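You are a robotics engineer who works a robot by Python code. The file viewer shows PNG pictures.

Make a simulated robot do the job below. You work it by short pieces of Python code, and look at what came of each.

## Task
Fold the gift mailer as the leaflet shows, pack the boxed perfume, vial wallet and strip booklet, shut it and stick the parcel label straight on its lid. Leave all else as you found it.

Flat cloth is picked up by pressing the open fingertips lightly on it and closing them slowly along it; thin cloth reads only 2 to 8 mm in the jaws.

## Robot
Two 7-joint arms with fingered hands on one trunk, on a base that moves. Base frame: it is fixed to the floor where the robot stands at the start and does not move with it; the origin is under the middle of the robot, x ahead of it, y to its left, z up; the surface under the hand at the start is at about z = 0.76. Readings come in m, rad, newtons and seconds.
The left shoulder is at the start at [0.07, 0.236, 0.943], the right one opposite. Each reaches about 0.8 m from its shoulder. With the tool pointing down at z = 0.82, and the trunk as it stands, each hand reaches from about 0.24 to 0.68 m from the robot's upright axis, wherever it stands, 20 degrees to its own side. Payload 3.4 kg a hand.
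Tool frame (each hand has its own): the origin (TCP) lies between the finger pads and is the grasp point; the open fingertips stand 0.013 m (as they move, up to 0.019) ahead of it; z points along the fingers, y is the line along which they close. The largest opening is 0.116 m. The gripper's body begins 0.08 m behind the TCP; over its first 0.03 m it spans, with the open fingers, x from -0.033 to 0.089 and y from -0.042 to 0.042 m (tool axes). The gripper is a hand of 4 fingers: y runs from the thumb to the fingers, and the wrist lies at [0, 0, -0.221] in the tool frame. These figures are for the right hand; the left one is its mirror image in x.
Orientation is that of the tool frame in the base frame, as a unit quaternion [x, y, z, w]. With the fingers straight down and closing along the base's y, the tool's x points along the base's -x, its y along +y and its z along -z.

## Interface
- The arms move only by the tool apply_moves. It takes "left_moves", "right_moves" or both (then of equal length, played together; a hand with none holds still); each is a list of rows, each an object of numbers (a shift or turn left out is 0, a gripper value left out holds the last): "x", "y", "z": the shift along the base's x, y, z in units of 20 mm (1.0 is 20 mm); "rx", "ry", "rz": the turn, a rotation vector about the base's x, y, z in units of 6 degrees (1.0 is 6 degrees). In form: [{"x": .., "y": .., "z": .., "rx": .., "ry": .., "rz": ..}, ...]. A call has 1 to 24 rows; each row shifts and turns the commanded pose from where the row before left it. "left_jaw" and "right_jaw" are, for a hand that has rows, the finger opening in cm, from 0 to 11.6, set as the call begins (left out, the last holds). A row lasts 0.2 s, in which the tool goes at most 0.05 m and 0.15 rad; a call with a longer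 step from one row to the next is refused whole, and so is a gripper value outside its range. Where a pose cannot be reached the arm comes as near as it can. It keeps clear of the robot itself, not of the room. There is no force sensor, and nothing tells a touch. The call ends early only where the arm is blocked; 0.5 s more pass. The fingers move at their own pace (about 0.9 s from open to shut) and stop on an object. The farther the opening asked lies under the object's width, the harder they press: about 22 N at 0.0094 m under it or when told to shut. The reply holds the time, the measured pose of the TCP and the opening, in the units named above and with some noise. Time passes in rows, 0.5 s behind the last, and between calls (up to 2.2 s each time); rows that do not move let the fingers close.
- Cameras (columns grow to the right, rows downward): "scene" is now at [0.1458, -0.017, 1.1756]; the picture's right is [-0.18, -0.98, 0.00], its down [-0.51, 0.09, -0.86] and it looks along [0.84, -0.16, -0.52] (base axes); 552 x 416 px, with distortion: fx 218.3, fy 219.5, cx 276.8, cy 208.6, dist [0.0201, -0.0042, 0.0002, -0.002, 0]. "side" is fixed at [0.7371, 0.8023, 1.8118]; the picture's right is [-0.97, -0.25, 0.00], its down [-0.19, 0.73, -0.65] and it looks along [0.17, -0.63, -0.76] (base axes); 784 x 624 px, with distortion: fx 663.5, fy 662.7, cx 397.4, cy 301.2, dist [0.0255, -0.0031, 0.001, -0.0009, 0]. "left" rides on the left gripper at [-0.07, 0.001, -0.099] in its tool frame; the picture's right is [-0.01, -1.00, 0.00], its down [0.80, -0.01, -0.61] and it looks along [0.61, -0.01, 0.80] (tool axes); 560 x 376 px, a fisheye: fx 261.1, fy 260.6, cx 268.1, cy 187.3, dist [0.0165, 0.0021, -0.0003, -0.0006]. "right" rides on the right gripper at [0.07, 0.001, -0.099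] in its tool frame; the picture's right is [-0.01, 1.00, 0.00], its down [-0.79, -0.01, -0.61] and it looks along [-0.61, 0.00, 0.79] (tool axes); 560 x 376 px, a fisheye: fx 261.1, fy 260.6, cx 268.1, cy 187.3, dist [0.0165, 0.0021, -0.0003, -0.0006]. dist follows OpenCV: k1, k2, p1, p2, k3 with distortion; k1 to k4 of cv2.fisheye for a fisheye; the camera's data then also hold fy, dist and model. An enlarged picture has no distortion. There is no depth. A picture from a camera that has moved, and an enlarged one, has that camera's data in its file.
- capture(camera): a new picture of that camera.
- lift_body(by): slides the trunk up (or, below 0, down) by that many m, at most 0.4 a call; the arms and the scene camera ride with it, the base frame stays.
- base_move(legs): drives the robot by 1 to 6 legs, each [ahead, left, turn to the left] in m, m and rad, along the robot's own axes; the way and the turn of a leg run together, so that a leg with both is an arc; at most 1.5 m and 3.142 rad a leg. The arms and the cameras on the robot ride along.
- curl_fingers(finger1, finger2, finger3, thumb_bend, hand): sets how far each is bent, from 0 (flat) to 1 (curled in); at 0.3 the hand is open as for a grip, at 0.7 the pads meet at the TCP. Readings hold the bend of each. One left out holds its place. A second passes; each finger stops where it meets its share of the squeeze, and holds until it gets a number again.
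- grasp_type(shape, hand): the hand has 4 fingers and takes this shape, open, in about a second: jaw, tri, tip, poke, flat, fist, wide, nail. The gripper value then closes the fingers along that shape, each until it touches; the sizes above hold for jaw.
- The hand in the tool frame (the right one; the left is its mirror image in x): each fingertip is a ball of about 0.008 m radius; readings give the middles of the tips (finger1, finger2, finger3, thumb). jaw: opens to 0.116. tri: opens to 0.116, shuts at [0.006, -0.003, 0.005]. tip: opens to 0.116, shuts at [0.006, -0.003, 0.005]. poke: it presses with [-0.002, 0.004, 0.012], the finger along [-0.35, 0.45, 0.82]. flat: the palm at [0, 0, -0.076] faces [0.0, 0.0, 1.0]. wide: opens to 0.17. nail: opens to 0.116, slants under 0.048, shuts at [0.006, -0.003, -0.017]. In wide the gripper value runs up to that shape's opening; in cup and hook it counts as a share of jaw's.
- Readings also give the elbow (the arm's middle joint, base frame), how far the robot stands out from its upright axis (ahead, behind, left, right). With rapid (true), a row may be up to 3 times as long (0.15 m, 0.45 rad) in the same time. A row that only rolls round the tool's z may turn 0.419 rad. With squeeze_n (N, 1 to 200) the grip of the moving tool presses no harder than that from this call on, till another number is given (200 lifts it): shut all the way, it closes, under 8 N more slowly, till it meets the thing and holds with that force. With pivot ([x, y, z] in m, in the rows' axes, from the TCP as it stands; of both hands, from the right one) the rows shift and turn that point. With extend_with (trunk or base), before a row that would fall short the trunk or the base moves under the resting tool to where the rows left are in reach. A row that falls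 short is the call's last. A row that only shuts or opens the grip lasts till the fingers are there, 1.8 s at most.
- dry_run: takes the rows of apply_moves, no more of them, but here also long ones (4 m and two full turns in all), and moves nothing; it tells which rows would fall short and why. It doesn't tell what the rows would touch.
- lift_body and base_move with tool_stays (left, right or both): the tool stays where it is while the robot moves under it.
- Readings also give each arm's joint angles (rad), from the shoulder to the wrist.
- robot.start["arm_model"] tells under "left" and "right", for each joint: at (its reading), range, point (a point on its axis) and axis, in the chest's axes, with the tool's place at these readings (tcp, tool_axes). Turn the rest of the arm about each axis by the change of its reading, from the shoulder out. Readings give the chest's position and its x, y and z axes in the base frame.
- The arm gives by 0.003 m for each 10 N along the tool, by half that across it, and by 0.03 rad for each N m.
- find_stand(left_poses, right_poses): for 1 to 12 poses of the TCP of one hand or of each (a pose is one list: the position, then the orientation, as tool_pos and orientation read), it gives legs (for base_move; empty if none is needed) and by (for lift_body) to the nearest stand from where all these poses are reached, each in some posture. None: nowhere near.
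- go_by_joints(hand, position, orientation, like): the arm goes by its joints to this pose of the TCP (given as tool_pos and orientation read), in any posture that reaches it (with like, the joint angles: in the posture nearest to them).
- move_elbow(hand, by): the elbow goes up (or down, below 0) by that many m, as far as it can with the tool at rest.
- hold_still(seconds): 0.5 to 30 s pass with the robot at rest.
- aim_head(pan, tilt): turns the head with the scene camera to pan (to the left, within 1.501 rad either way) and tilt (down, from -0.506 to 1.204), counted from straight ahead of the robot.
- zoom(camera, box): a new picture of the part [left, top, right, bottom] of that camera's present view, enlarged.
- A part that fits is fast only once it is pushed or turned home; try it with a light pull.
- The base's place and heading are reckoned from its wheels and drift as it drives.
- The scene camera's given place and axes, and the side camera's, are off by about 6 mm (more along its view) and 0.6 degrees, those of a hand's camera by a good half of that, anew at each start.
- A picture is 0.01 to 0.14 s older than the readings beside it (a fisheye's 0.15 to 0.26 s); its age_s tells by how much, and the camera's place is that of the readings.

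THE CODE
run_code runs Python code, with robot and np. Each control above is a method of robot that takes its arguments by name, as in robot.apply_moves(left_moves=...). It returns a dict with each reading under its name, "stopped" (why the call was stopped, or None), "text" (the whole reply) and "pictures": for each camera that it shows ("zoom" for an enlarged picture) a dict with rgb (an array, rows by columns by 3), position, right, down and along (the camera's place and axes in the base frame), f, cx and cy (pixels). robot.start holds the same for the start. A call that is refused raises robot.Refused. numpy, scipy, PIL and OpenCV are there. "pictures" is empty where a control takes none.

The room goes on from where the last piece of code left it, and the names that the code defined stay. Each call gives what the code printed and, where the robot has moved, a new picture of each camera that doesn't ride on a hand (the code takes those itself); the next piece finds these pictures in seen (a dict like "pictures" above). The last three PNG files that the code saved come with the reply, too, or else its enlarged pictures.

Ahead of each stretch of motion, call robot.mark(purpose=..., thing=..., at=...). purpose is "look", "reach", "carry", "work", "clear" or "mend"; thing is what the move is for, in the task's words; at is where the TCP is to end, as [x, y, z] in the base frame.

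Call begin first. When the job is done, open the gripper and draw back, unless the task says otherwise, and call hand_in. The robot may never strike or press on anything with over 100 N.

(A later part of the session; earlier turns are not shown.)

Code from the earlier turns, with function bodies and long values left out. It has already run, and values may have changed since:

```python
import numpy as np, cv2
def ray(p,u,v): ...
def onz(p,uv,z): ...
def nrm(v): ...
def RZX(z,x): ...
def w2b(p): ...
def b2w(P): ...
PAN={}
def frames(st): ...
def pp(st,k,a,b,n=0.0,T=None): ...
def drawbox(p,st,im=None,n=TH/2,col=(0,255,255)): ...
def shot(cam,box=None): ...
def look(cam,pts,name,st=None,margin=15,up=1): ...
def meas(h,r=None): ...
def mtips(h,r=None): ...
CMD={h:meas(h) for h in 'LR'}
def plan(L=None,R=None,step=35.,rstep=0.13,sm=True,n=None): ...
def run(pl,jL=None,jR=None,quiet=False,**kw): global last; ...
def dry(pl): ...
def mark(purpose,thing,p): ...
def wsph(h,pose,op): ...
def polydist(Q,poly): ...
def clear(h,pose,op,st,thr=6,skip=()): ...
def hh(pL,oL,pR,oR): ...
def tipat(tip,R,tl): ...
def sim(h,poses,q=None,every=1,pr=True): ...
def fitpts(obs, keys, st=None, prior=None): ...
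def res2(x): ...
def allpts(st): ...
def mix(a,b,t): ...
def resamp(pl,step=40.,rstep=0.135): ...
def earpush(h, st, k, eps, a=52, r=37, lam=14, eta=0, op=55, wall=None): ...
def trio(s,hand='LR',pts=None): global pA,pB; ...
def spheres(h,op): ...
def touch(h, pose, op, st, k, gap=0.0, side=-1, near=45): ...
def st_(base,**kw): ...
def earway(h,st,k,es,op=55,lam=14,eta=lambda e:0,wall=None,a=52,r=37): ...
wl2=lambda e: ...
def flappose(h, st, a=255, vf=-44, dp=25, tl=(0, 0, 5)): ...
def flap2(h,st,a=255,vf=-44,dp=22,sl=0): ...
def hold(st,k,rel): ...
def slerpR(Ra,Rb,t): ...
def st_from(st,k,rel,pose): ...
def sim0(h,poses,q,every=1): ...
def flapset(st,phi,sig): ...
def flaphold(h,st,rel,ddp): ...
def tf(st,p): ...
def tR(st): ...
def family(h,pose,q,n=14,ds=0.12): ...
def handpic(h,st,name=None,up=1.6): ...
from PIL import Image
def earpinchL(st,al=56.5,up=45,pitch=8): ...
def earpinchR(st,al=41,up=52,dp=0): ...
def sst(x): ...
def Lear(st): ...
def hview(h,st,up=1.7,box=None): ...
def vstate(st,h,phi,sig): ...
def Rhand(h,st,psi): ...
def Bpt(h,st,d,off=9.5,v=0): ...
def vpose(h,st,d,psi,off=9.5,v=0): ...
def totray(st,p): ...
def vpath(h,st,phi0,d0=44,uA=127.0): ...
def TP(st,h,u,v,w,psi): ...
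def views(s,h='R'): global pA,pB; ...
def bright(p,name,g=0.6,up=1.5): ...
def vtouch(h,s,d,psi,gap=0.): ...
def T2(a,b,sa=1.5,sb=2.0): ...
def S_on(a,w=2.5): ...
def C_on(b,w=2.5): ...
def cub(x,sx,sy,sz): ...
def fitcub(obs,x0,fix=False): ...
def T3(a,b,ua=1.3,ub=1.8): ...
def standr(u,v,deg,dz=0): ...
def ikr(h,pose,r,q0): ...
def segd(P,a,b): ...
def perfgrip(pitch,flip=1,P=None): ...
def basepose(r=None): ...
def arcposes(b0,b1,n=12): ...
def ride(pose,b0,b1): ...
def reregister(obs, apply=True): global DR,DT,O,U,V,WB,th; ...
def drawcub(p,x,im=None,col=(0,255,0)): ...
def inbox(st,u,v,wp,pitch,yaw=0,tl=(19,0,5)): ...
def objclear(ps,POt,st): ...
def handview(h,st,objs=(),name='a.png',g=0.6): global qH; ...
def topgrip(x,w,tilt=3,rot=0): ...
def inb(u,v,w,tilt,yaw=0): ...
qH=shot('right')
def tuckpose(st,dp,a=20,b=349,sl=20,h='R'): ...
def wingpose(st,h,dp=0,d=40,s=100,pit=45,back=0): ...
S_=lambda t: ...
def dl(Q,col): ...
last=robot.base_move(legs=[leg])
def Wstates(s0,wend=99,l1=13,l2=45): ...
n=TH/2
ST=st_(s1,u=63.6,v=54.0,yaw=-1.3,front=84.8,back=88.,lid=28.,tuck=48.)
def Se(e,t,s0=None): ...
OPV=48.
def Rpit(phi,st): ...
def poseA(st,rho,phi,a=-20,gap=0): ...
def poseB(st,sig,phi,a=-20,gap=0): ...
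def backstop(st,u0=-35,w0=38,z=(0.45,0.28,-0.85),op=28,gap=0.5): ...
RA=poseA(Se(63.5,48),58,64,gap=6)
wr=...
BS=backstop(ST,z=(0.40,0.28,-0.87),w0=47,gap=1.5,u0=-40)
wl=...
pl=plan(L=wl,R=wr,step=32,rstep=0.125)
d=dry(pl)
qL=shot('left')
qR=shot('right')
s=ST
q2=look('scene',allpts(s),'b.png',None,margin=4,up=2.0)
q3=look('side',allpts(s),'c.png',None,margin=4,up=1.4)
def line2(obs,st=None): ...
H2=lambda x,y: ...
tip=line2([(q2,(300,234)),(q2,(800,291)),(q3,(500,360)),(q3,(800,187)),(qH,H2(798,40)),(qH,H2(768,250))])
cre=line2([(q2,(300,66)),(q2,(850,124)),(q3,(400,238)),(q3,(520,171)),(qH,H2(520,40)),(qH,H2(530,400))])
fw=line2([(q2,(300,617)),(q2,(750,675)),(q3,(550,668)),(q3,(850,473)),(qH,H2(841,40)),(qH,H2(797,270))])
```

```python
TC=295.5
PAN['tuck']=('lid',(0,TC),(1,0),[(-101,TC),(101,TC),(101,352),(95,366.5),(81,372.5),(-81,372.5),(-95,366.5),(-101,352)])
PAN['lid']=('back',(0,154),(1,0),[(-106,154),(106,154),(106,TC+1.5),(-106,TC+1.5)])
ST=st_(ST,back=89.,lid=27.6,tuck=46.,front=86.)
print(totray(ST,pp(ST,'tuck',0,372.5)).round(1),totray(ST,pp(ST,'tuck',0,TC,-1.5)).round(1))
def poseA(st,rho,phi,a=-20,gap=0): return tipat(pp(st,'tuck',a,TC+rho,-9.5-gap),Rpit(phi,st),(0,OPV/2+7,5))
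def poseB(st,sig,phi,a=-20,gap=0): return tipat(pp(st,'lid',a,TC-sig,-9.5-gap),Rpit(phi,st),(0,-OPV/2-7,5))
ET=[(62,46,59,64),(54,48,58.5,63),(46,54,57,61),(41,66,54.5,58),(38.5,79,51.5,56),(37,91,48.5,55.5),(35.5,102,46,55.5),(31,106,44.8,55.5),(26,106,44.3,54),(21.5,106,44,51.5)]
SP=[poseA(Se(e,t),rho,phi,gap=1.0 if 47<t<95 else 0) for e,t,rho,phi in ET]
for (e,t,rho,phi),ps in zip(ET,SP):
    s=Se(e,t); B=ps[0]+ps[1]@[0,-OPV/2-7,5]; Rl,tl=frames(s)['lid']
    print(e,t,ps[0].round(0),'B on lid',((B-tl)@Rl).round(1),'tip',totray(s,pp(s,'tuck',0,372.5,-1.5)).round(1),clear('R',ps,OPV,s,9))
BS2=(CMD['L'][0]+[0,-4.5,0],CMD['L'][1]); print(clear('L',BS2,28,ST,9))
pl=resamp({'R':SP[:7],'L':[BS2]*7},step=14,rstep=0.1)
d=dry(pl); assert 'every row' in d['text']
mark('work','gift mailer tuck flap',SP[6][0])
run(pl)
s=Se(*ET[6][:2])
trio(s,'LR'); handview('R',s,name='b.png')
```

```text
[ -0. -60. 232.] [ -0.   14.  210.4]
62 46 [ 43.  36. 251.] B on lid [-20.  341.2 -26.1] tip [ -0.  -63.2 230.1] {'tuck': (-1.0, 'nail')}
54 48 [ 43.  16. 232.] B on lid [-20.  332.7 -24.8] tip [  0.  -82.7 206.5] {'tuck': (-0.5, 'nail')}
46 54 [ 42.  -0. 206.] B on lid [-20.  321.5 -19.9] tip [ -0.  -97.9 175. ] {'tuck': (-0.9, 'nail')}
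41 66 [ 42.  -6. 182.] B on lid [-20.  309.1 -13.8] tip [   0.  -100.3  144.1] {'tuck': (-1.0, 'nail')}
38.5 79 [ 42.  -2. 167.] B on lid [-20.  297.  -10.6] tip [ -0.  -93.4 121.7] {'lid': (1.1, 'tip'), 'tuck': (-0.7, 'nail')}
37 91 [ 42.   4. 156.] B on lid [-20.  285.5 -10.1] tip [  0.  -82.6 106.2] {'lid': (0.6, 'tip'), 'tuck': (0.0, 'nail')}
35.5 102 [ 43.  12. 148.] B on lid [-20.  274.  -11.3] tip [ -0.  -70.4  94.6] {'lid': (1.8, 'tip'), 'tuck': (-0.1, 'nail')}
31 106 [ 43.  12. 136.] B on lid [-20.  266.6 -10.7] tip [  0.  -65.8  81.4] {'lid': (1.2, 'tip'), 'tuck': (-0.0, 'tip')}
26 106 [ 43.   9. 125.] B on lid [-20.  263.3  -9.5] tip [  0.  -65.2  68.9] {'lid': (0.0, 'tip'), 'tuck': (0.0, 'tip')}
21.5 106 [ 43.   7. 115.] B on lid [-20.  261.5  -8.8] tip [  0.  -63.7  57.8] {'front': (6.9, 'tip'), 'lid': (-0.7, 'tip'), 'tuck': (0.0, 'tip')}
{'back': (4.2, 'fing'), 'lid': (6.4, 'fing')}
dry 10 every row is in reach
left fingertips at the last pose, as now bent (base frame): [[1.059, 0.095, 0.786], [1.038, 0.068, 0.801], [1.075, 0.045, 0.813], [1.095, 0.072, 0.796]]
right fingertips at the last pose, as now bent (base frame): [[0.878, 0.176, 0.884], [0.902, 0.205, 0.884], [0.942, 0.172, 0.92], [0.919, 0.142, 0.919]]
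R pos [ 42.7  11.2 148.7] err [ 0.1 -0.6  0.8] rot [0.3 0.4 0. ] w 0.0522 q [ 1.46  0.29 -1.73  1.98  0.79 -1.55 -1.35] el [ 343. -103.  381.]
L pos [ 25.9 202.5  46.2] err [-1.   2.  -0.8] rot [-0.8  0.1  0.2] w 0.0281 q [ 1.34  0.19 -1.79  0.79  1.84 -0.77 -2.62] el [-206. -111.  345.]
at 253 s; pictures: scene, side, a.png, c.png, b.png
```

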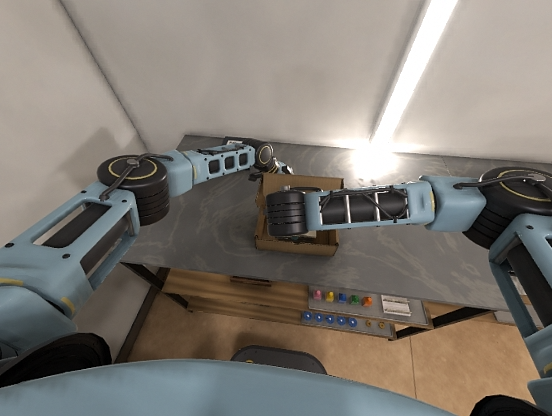

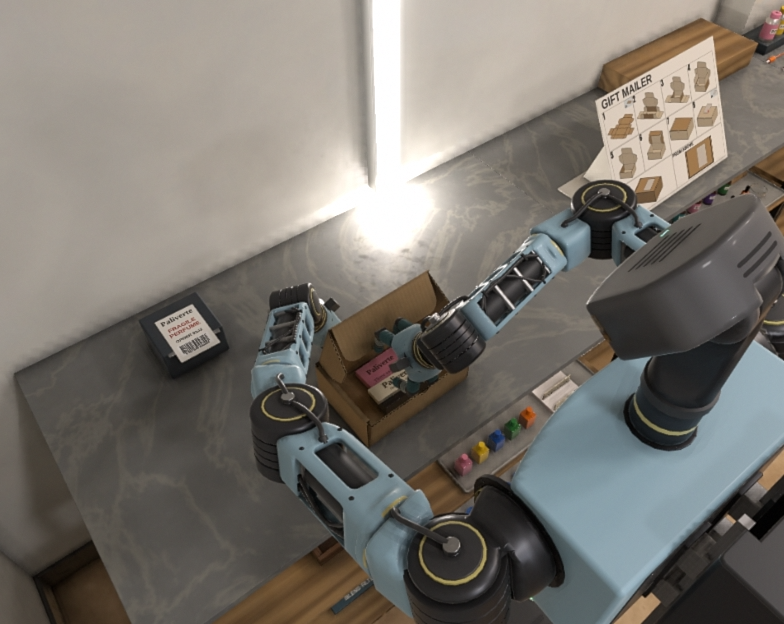

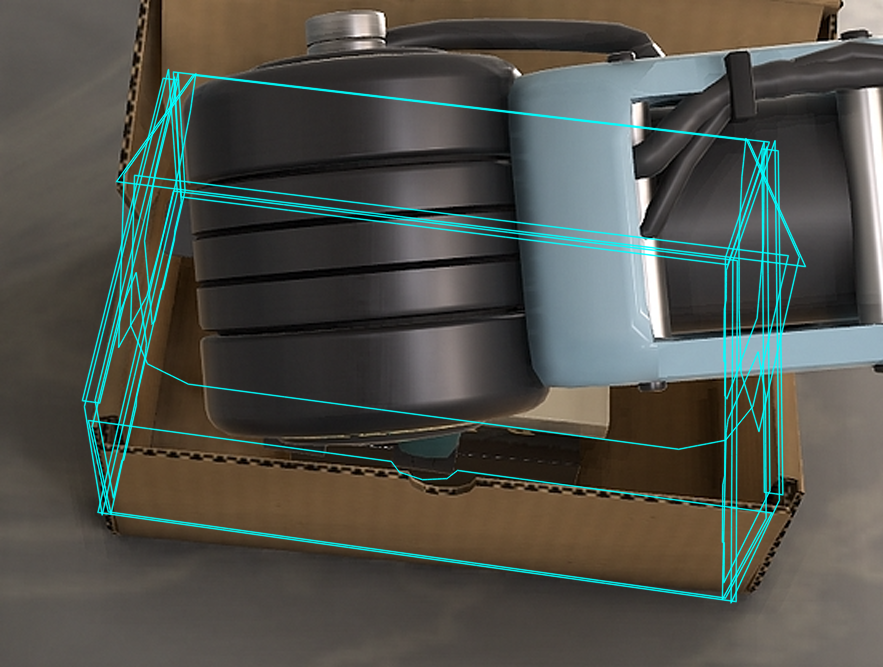

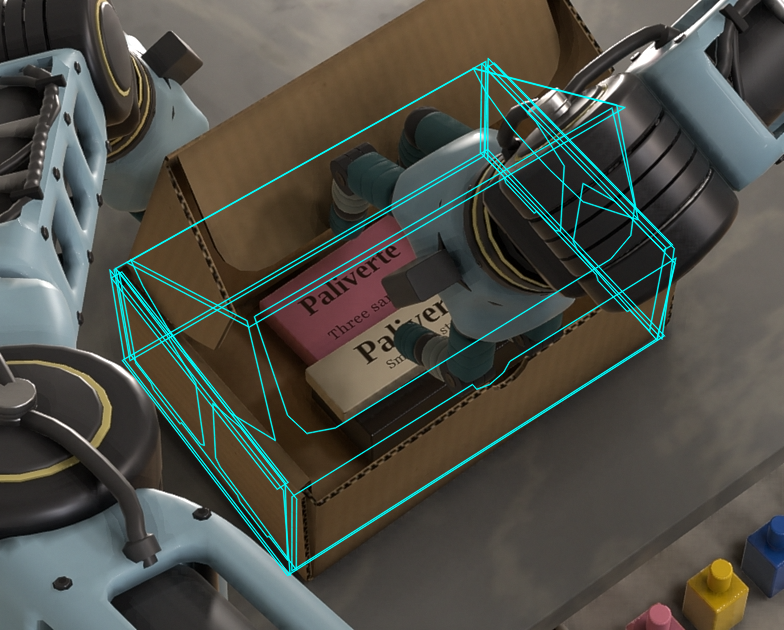

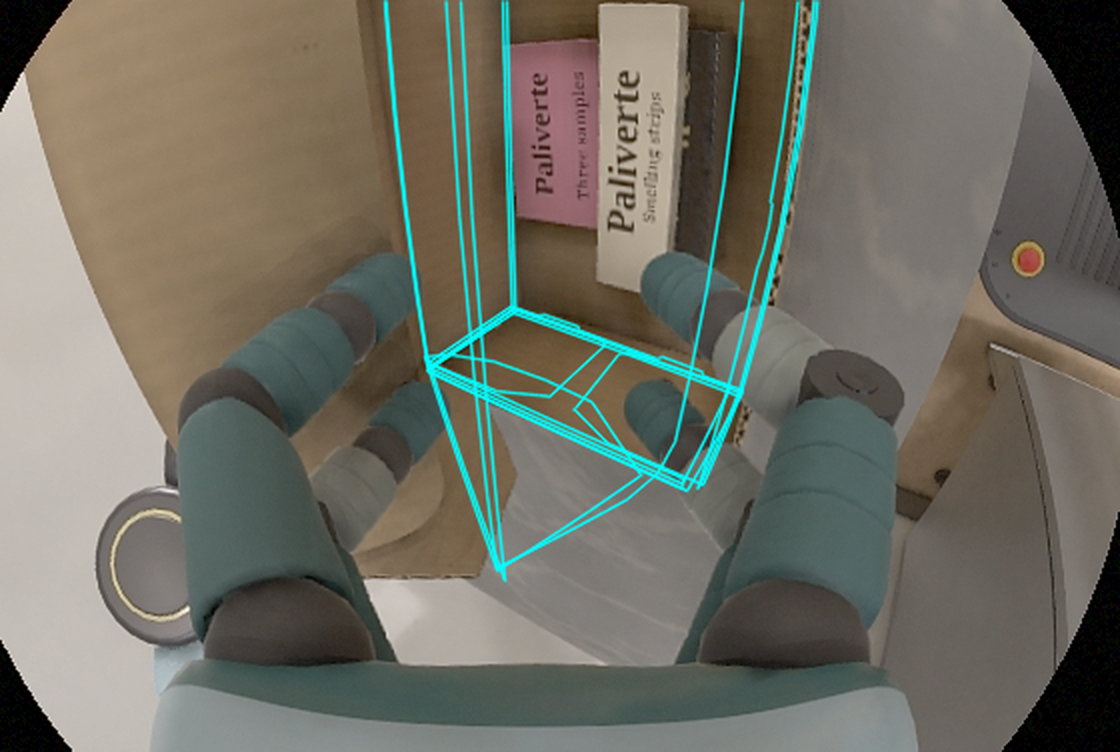

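```python
s=st_(ST,lid=15,tuck=140)
q1=look('side',[pp(s,'lid',-106,300),pp(s,'base',-117,75),pp(s,'wL',-175,219),pp(s,'wL',-175,269),pp(s,'base',-117,0)],'a.png',None,margin=6,up=1.3)
q2=look('scene',allpts(s),'b.png',None,margin=8,up=2.0)
q3=look('side',allpts(s),'c.png',None,margin=6,up=1.4)
print(last['text'][:900])
```

```text
clock: 251.8
left_tool_pos: [1.0697, 0.0715, 0.8022]
left_orientation: [-0.447, 0.859, -0.21, -0.133]
left_width: 0.0281
left_shape: jaw
left_bend: [0.59, 0.6, 0.6, 0.61]
left_fingertips: [[-0.0189, 0.0241, 0.0051], [0.0188, 0.0224, 0.0047], [0.0185, -0.0223, 0.0038], [-0.0195, -0.0222, 0.0047]]
left_joint angles: [1.34, 0.192, -1.787, 0.794, 1.843, -0.766, -2.62]
left_elbow: [0.9635, 0.4466, 1.1012]
right_tool_pos: [0.9081, 0.1752, 0.9047]
right_orientation: [-0.41, 0.862, -0.268, 0.132]
right_width: 0.0522
right_shape: jaw
right_bend: [0.53, 0.54, 0.52, 0.52]
right_fingertips: [[0.0198, 0.0336, 0.0048], [-0.0186, 0.0319, 0.0041], [-0.0186, -0.0331, 0.0046], [0.0177, -0.0358, 0.0062]]
right_joint angles: [1.461, 0.293, -1.733, 1.977, 0.791, -1.546, -1.354]
right_elbow: [0.6339, 0.0074, 1.1374]
left joints allow a turn about the tool's z of: [0.349, -5.934]
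right joints allow a turn abou
at 253 s; pictures: a.png, b.png, c.png
```

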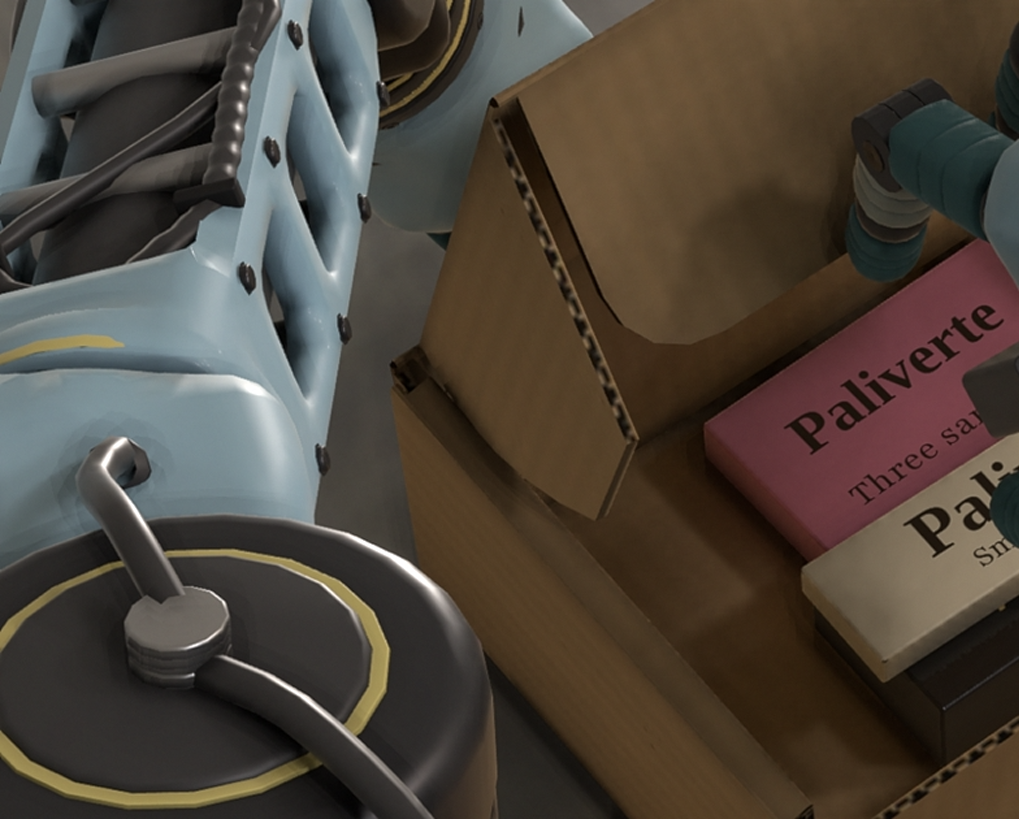

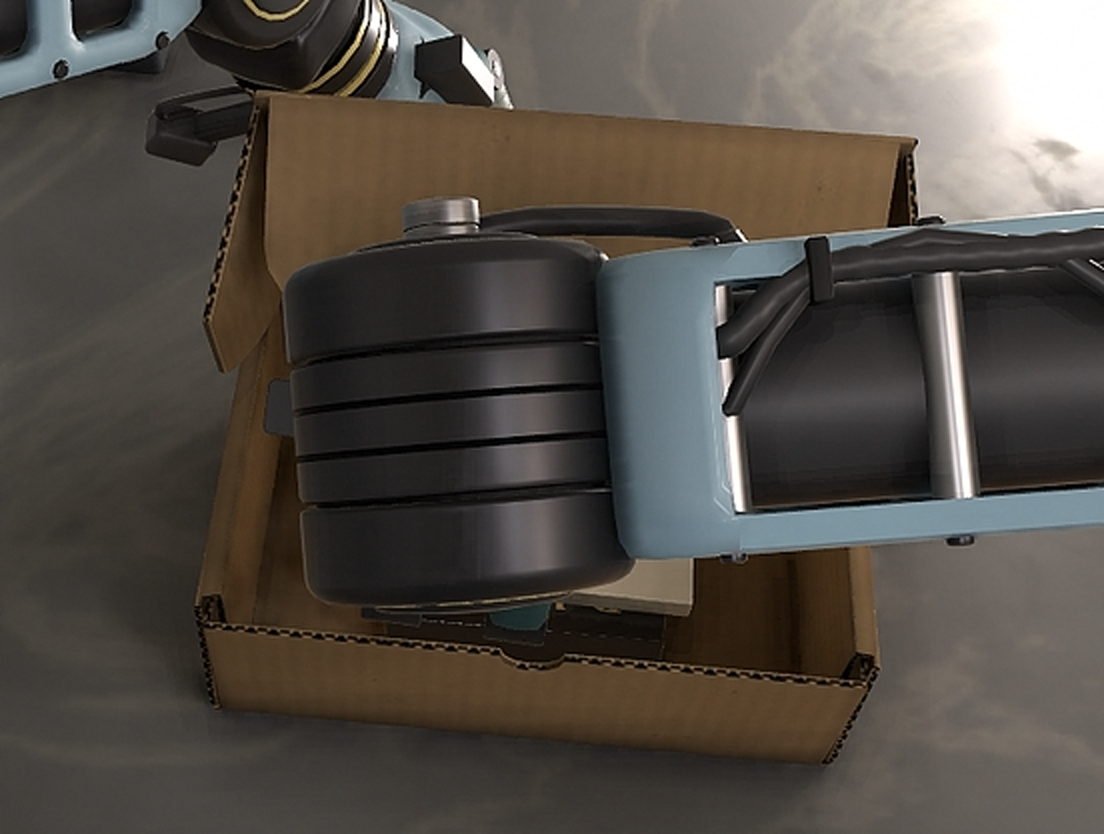

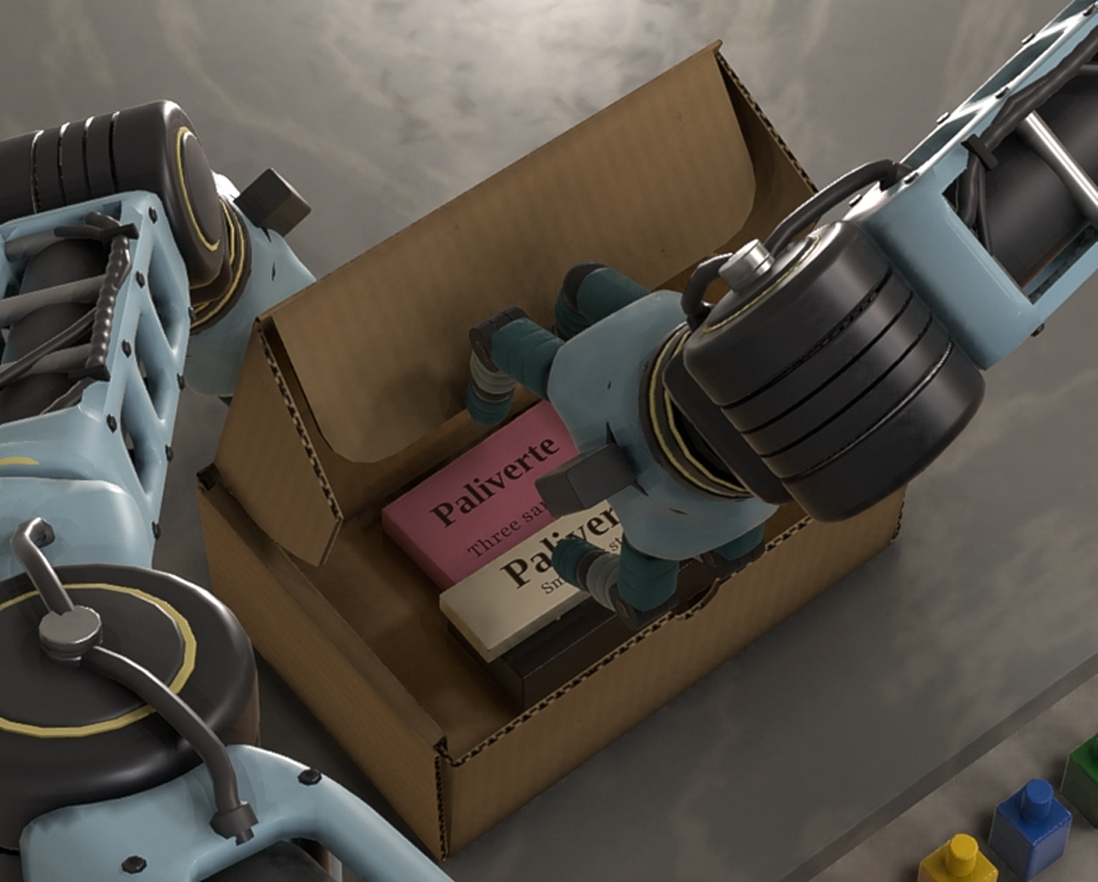

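```python
obs=[(q3,(259,323),'lid',-106,297,0),(q3,(719,44),'lid',106,297,0),(q3,(340,521),'wL',-175,269,0),(q3,(319,566),'wL',-175,219,0),
(q3,(452,765),'front',-113.5,-152.5,0),(q3,(446,858),'base',-117,-75.5,-n),(q3,(897,540),'base',117,-75.5,-n),(q3,(199,474),'back',-113.5,154,0),(q3,(372,462),'tuck',-81,372.5,-n),(q3,(703,607),'front',0,-141.5,0),
(q2,(254,95),'lid',-106,297,0),(q2,(917,141),'lid',106,297,0),(q2,(207,321),'wL',-175,269,0),(q2,(221,372),'wL',-175,219,0),
(q2,(200,624),'front',-113.5,-152.5,0),(q2,(869,683),'front',113.5,-152.5,0),(q2,(216,708),'base',-117,-75.5,-n),(q2,(829,763),'base',117,-75.5,-n),(q2,(531,666),'front',0,-141.5,0)]
s1=fitpts(obs,['u','v','yaw','front','back','lid','wL','tuck'],st_(s,wL=82),prior=np.array([.01,.01,.01,.1,.1,.01,.01,.01]))
Image.fromarray(drawbox(q2,s1)).save('b.png'); Image.fromarray(drawbox(q3,s1)).save('c.png')
handview('R',s1,name='a.png')
print(clear('R',meas('R'),52,s1,12),clear('L',meas('L'),28,s1,12))
```

```text
{'u': 66.4, 'v': 52.6, 'yaw': 1.8, 'front': 84.7, 'back': 87.1, 'lid': 21.2, 'wL': 81.6, 'tuck': 139.9} res [-1.4 -1.2 -0.1 -1.5 -1.8 -1.1 -0.7 -0.4  1.3  0.2 -1.   1.8 -0.7  0.   0.4  0.9  0.8 -1.1 -3.8  1.9 -0.1  1.8  0.2  1.9  0.1  1.5  1.1  1.1  2.3  0.4  0.2
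 -0.  -0.1 -0.1  0.7  0.1  0.5  0.1]
{'tuck': (10.8, 'nail')} {'back': (7.3, 'fing'), 'lid': (8.8, 'fing')}
at 253 s; pictures: b.png, c.png, a.png
```

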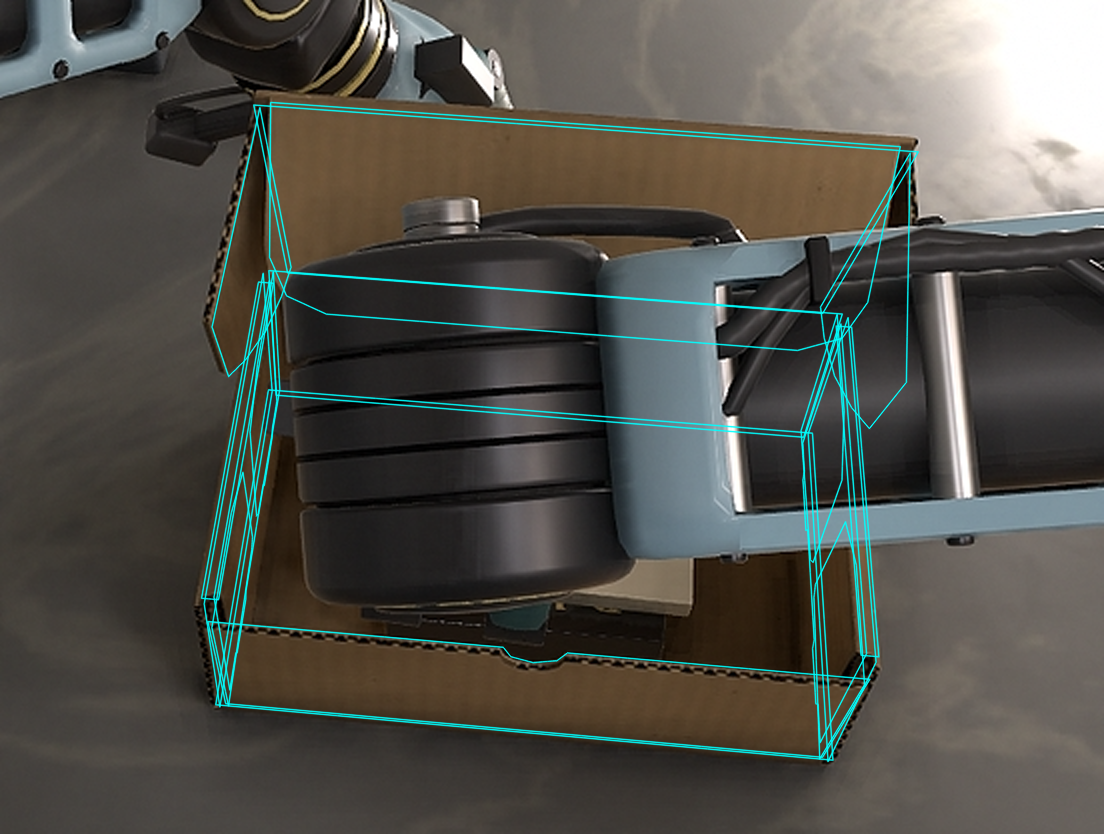

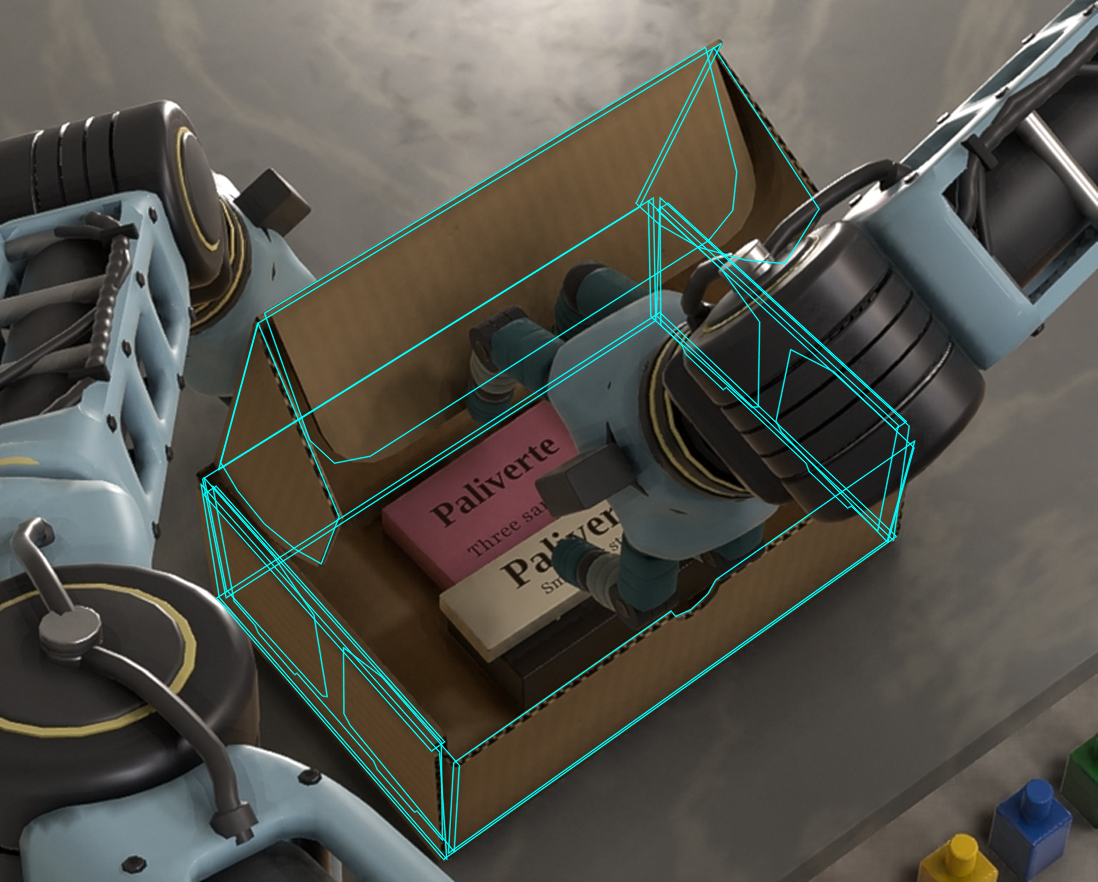

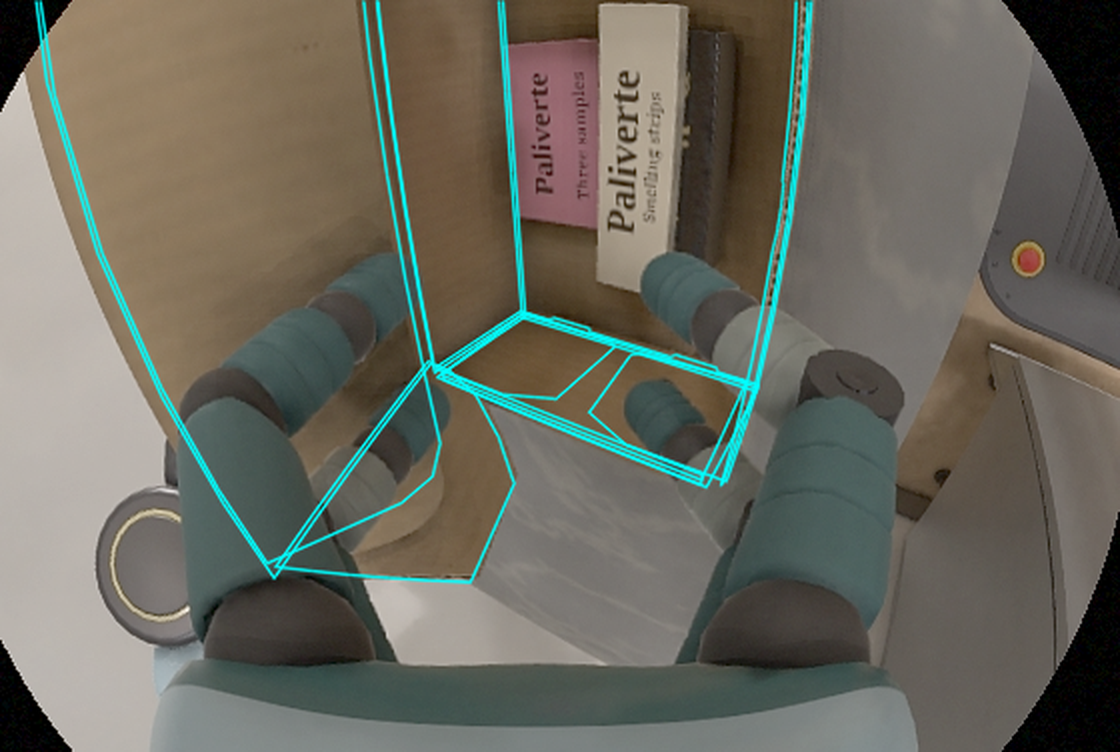

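```python
S1=st_(s1,tuck=131.,wR=83.)
qa=shot('right',[195,150,285,240]); Image.fromarray(np.clip((255*(qa['rgb']/255.)**0.55-60)*1.8,0,255).astype(np.uint8)).resize((900,900),Image.LANCZOS).save('a.png')
qb=look('side',[pp(S1,'wL',-106,157),pp(S1,'wL',-160,196),pp(S1,'back',-117,150)],None,None,margin=3,up=1.3); Image.fromarray(np.clip((255*(qb['rgb']/255.)**0.55-60)*1.8,0,255).astype(np.uint8)).save('b.png')
qc=shot('left'); Image.fromarray(drawbox(dict(qc,rgb=(255*(qc['rgb']/255.)**0.6).astype(np.uint8)),S1)).resize((1120,752),Image.LANCZOS).save('c.png')
```

```text
at 253 s; pictures: a.png, b.png, c.png
```

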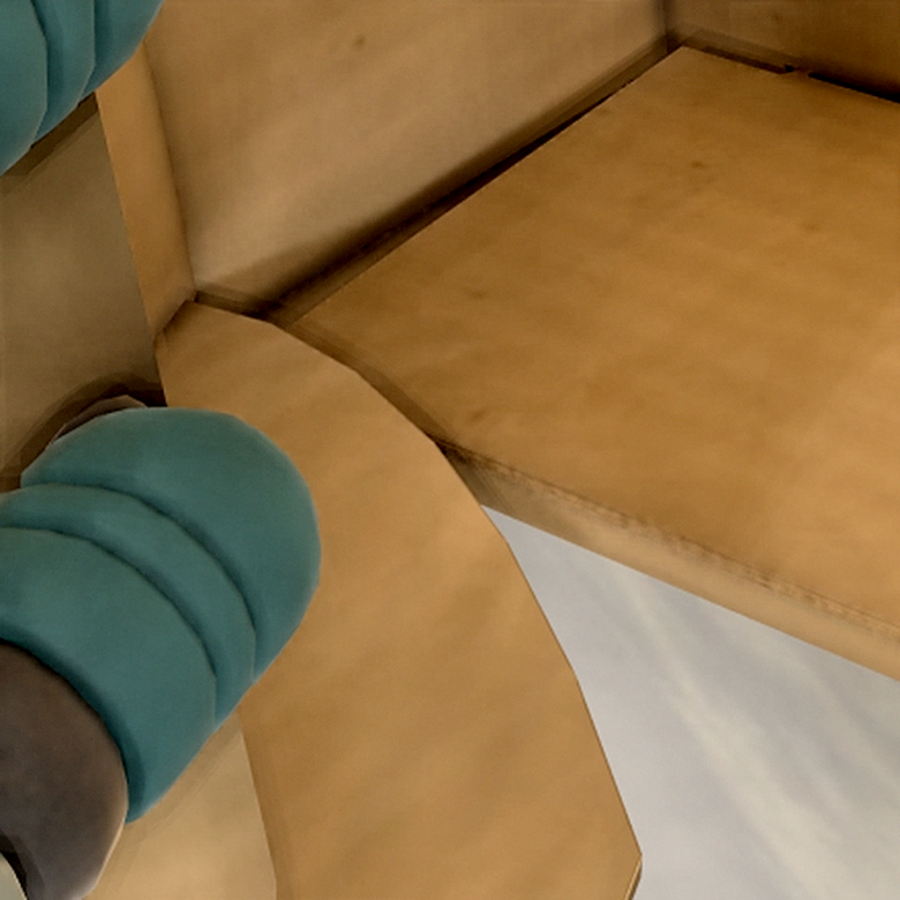

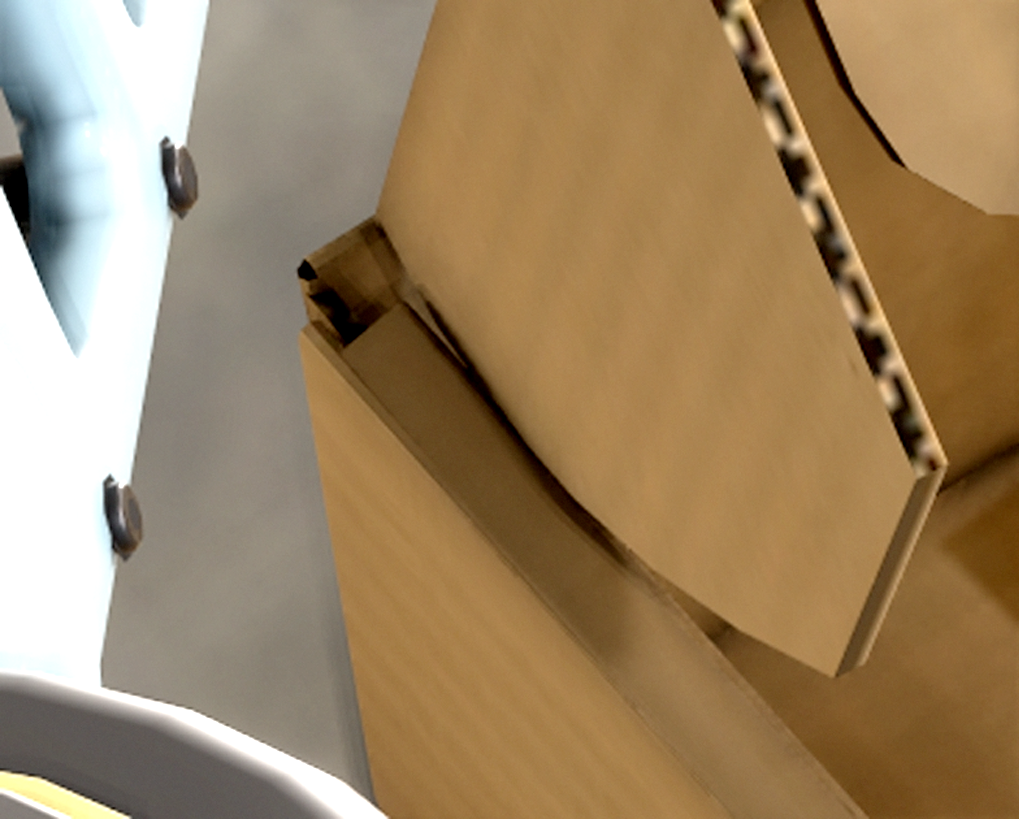

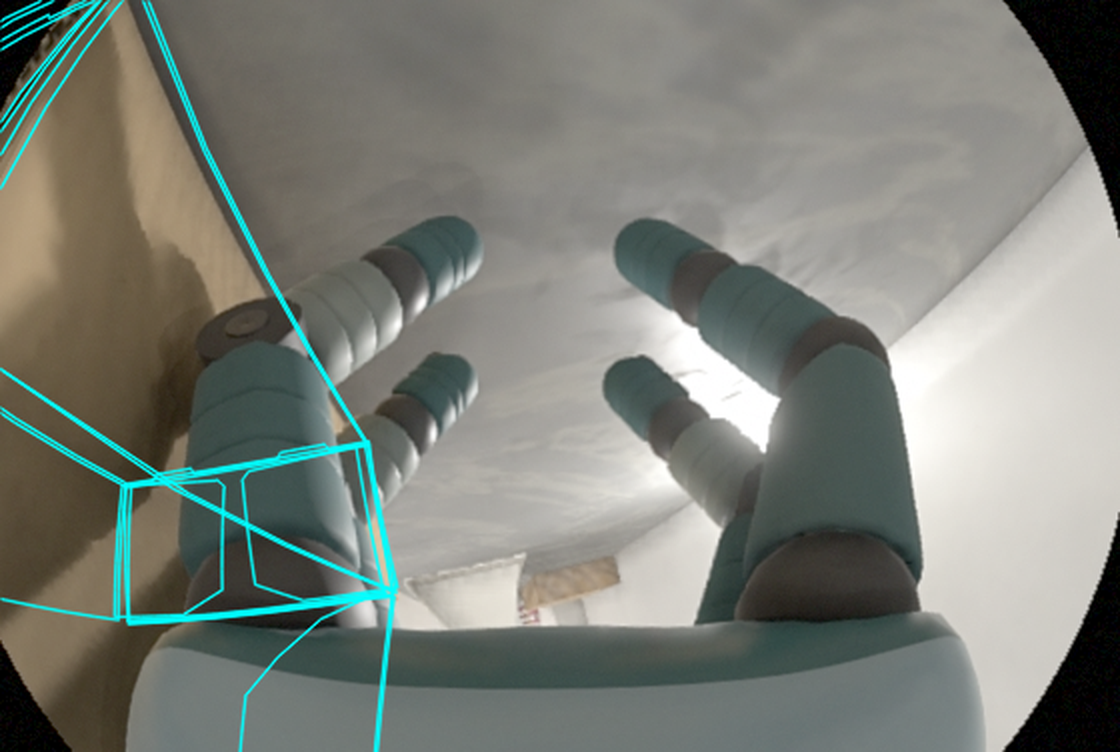

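```python
ST=S1
def Sx(e,t,back=None,s0=None):
    s0=s0 or ST; b=s0['back'] if back is None else back; return st_(s0,back=b,lid=180-b-e,tuck=t,wL=87,wR=87)
Rt,tt=frames(ST)['tuck']; print('R tips on tuck',[((t-tt)@Rt-[0,TC,0]).round(1) for t in mtips('R')])
def poseBt(st,rho,phi=55.5,a=-24,gap=0): return tipat(pp(st,'tuck',a,TC+rho,-10.5-gap),Rpit(phi,st),(0,-OPV/2-7,5))
def lidpush(st,s,z,a=-26,op=28,gap=0):
    z=nrm(np.array(z,float)); R=tR(st)@RZX(z,np.array([-z[2],0,z[0]])); Rl,tl=frames(st)['lid']
    lo,hi=0,70
    for _ in range(14):
        m=(lo+hi)/2; ps=tipat(pp(st,'lid',a,154+s,-m),R,(0,op/2+7,5))
        c,r,lab=wsph('L',ps,op); d=(polydist((c-tl)@Rl,PAN['lid'][3])-r); dd=d.min()
        if dd<gap: lo=m
        else: hi=m
    return ps
ZL=(0.10,0.0,-1)
e0=180-ST['back']-ST['lid']; print(e0)
# (e, tuck, back, rho, s of the left tips)
PL=[(e0,131,87.1,67,96),(66,130,88.5,65,97),(61,129,89.3,62.5,98),(56,127,89.5,60,99.5),(50,122,89.5,57,101),(44,117,89.5,54,102),(38,112,89.5,51,103),(34,109,89.5,49,104),(29,107,89.5,47.5,105),(23,106,89.5,46,106)]
SS=[Sx(e,t,b) for e,t,b,rho,s in PL]
PR=[poseBt(st,p[3]) for st,p in zip(SS,PL)]; PLL=[lidpush(st,p[4],ZL) for st,p in zip(SS,PL)]
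print('now',CMD['R'][0].round(1))
for st,p,a,b in zip(SS,PL,PLL,PR): print(p[:2],a[0].round(0),clear('L',a,28,st,7),b[0].round(0),clear('R',b,OPV,st,12),hh(a,28,b,OPV),totray(st,pp(st,'tuck',0,372.5,-1.5)).round(0)[1:])
preL=lidpush(SS[0],96,ZL,gap=12)
plA=plan(L=[(CMD['L'][0]+[0,4,40],slerpR(CMD['L'][1],preL[1],0.3)),preL,PLL[0]],step=28,rstep=0.11)
print([clear('L',ps,28,ST,12) for ps in plA['L']]); Q=sim('L',plA['L']+PLL,every=3); Q=sim('R',PR,every=3)
d=dry({'L':plA['L']+PLL,'R':[CMD['R']]*len(plA['L'])+PR})
```

```text
R tips on tuck [array([ -6.7, 130.4, -40.8]), array([-45. , 127.3, -39.1]), array([-41.8,  68.4, -11.7]), array([ -5.4,  67.8, -10.7])]
71.70181064757293
now [ 42.6  11.8 147.9]
(71.70181064757293, 131) [ 37. 143. 185.] {'lid': (0.0, 'fing'), 'tuck': (0.5, 'fing')} [ 44.  15. 151.] {'tuck': (-0.8, 'nail')} (43.9, 'fing', 'fing') [ -6. 151.]
(66, 130) [ 38. 127. 183.] {'lid': (0.0, 'fing'), 'tuck': (0.7, 'fing')} [ 44.   6. 144.] {'tuck': (-0.7, 'nail')} (38.4, 'fing', 'fing') [-15. 143.]
(61, 129) [ 38. 114. 180.] {'lid': (0.0, 'fing'), 'tuck': (0.9, 'fing')} [ 44.  -2. 139.] {'tuck': (-0.5, 'nail')} (33.3, 'fing', 'fing') [-22. 135.]
(56, 127) [ 38. 102. 176.] {'lid': (0.0, 'tip'), 'tuck': (2.3, 'fing')} [ 44.  -9. 133.] {'tuck': (-0.3, 'nail')} (29.6, 'fing', 'fing') [-29. 127.]
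(50, 122) [ 39.  92. 172.] {'lid': (-0.0, 'tip'), 'tuck': (6.6, 'fing')} [ 45. -19. 126.] {'tuck': (-0.3, 'nail')} (30.6, 'fing', 'fing') [-40. 118.]
(44, 117) [ 39.  83. 166.] {'lid': (0.0, 'nail')} [ 45. -28. 119.] {'tuck': (-0.2, 'nail')} (31.8, 'fing', 'fing') [-50. 108.]
(38, 112) [ 39.  75. 160.] {'lid': (0.0, 'nail')} [ 45. -36. 110.] {'tuck': (-0.2, 'nail')} (32.6, 'fing', 'fing') [-58.  96.]
(34, 109) [ 39.  70. 156.] {'lid': (0.0, 'nail')} [ 45. -40. 104.] {'tuck': (-0.1, 'nail')} (32.6, 'fing', 'fing') [-63.  88.]
(29, 107) [ 40.  63. 149.] {'lid': (-0.0, 'nail')} [ 45. -44.  93.] {'tuck': (0.1, 'nail')} (32.4, 'fing', 'fing') [-65.  76.]
(23, 106) [ 40.  56. 141.] {'lid': (-0.0, 'nail')} [ 45. -47.  80.] {'front': (8.7, 'tip'), 'tuck': (0.4, 'nail')} (31.8, 'fing', 'fing') [-65.  62.]
[{'back': (10.5, 'fing'), 'lid': (10.4, 'fing')}, {}, {}, {}, {'lid': (11.8, 'fing')}, {'lid': (-0.0, 'fing'), 'tuck': (0.5, 'fing')}]
0 [ 1.39  0.14 -1.75  0.74  1.81 -0.91 -2.6 ] m 0.41 el [-193. -104.  358.] 
3 [ 1.53  0.08 -1.69  0.75  1.73 -1.28 -2.46] m 0.48 el [-174.  -98.  398.] 
6 [ 1.59  0.07 -1.65  0.84  1.7  -1.46 -2.36] m 0.48 el [-173.  -98.  417.] 
9 [ 1.58  0.22 -1.64  1.17  1.66 -1.43 -2.17] m 0.58 el [-212. -100.  413.] 
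12 [ 1.55  0.28 -1.65  1.33  1.62 -1.4  -2.07] m 0.61 el [-230. -102.  406.] 
15 [ 1.52  0.32 -1.66  1.43  1.58 -1.37 -2.01] m 0.64 el [-239. -105.  396.] 
0 [ 1.48  0.31 -1.74  1.98  0.8  -1.5  -1.41] m 0.51 el [ 348. -102.  383.] 
3 [ 1.46  0.3  -1.8   2.03  0.76 -1.51 -1.33] m 0.48 el [ 345. -102.  377.] 
6 [ 1.43  0.28 -1.87  2.08  0.7  -1.54 -1.24] m 0.43 el [ 339. -103.  366.] 
9 [ 1.37  0.25 -1.93  2.06  0.62 -1.52 -1.19] m 0.46 el [ 334. -106.  349.] 
dry 16 every row is in reach
left fingertips at the last pose, as now bent (base frame): [[0.938, 0.178, 0.89], [0.914, 0.149, 0.893], [0.952, 0.121, 0.894], [0.974, 0.152, 0.89]]
right fingertips at the last pose, as now bent (base frame): [[0.83, 0.208, 0.816], [0.852, 0.238, 0.815], [0.895, 0.207, 0.853], [0.875, 0.175, 0.853]]
at 253 s; pictures: scene, side
```

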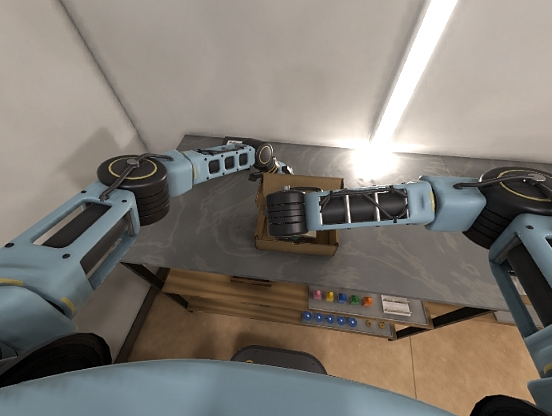

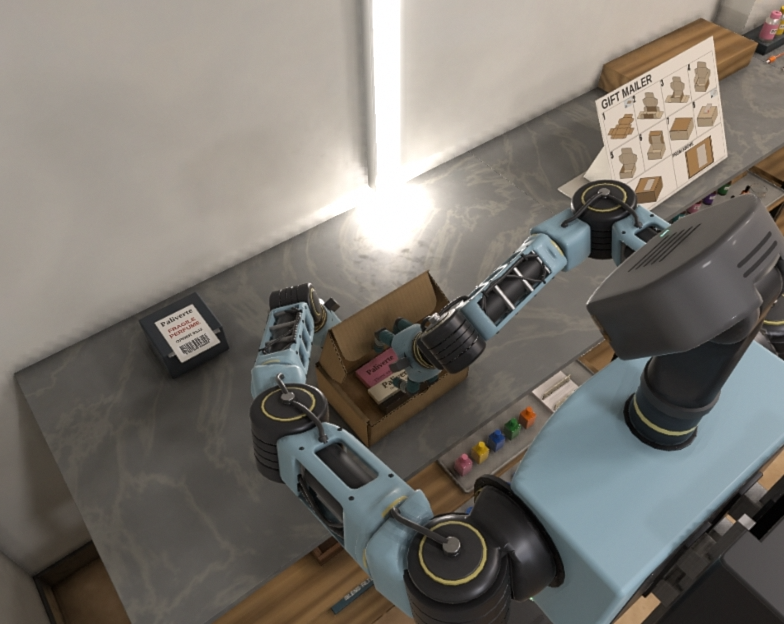

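```python
PL=[(e0,131,87.1,67,91),(66,130,88.5,65,91),(61,129,89.3,62.5,91),(56,127,89.5,60,90.5),(50,122,89.5,57,90),(44,117,89.5,54,89.5),(38,112,89.5,51,89),(34,109,89.5,49,88.5),(29,107,89.5,47.5,88),(23,106,89.5,46,87.5)]
SS=[Sx(e,t,b) for e,t,b,rho,s in PL]
PR=[poseBt(st,p[3]) for st,p in zip(SS,PL)]; PLL=[lidpush(st,p[4],ZL) for st,p in zip(SS,PL)]
preL=lidpush(SS[0],89,ZL,gap=12)
plA=plan(L=[(CMD['L'][0]+[0,4,40],slerpR(CMD['L'][1],preL[1],0.3)),preL,PLL[0]],step=24,rstep=0.11)
full={'L':plA['L']+PLL[1:4],'R':[CMD['R']]*len(plA['L'])+PR[1:4]}
d=dry(full); assert 'every row' in d['text']
mark('mend','gift mailer lid',PLL[3][0])
run(full)
s=SS[3]
trio(s,'LR')
qL=shot('left'); qR=shot('right')
Image.fromarray((255*(np.vstack([drawbox(qL,s),drawbox(qR,s)])/255.)**0.6).astype(np.uint8)).resize((840,1128),Image.LANCZOS).save('b.png')
print(last['left_fingertips'],last['right_fingertips'])
```

```text
dry 10 every row is in reach
left fingertips at the last pose, as now bent (base frame): [[0.979, 0.148, 0.917], [0.955, 0.119, 0.921], [0.993, 0.091, 0.922], [1.015, 0.122, 0.917]]
right fingertips at the last pose, as now bent (base frame): [[0.86, 0.186, 0.869], [0.883, 0.216, 0.868], [0.926, 0.185, 0.906], [0.905, 0.153, 0.906]]
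L pos [ 37.6 104.9 168.6] err [-0.5 -2.2  0.2] rot [-0.1 -0.  -0.1] w 0.0271 q [ 1.69  0.18 -1.85  1.14  1.84 -1.31 -2.21] el [-206. -103.  441.]
R pos [ 44.3 -10.8 134.1] err [ 0. -2.  1.] rot [ 0.  -0.   0.1] w 0.048 q [ 1.44  0.3  -1.78  2.04  0.74 -1.53 -1.34] el [ 346. -106.  374.]
[[-0.0197, 0.0217, 0.0049], [0.0189, 0.0214, 0.0035], [0.0185, -0.0223, 0.0038], [-0.0195, -0.0222, 0.0047]] [[0.0196, 0.0317, 0.0039], [-0.0191, 0.032, 0.0049], [-0.0193, -0.0316, 0.0048], [0.0195, -0.0325, 0.005]]
at 256 s; pictures: scene, side, a.png, c.png, b.png
```

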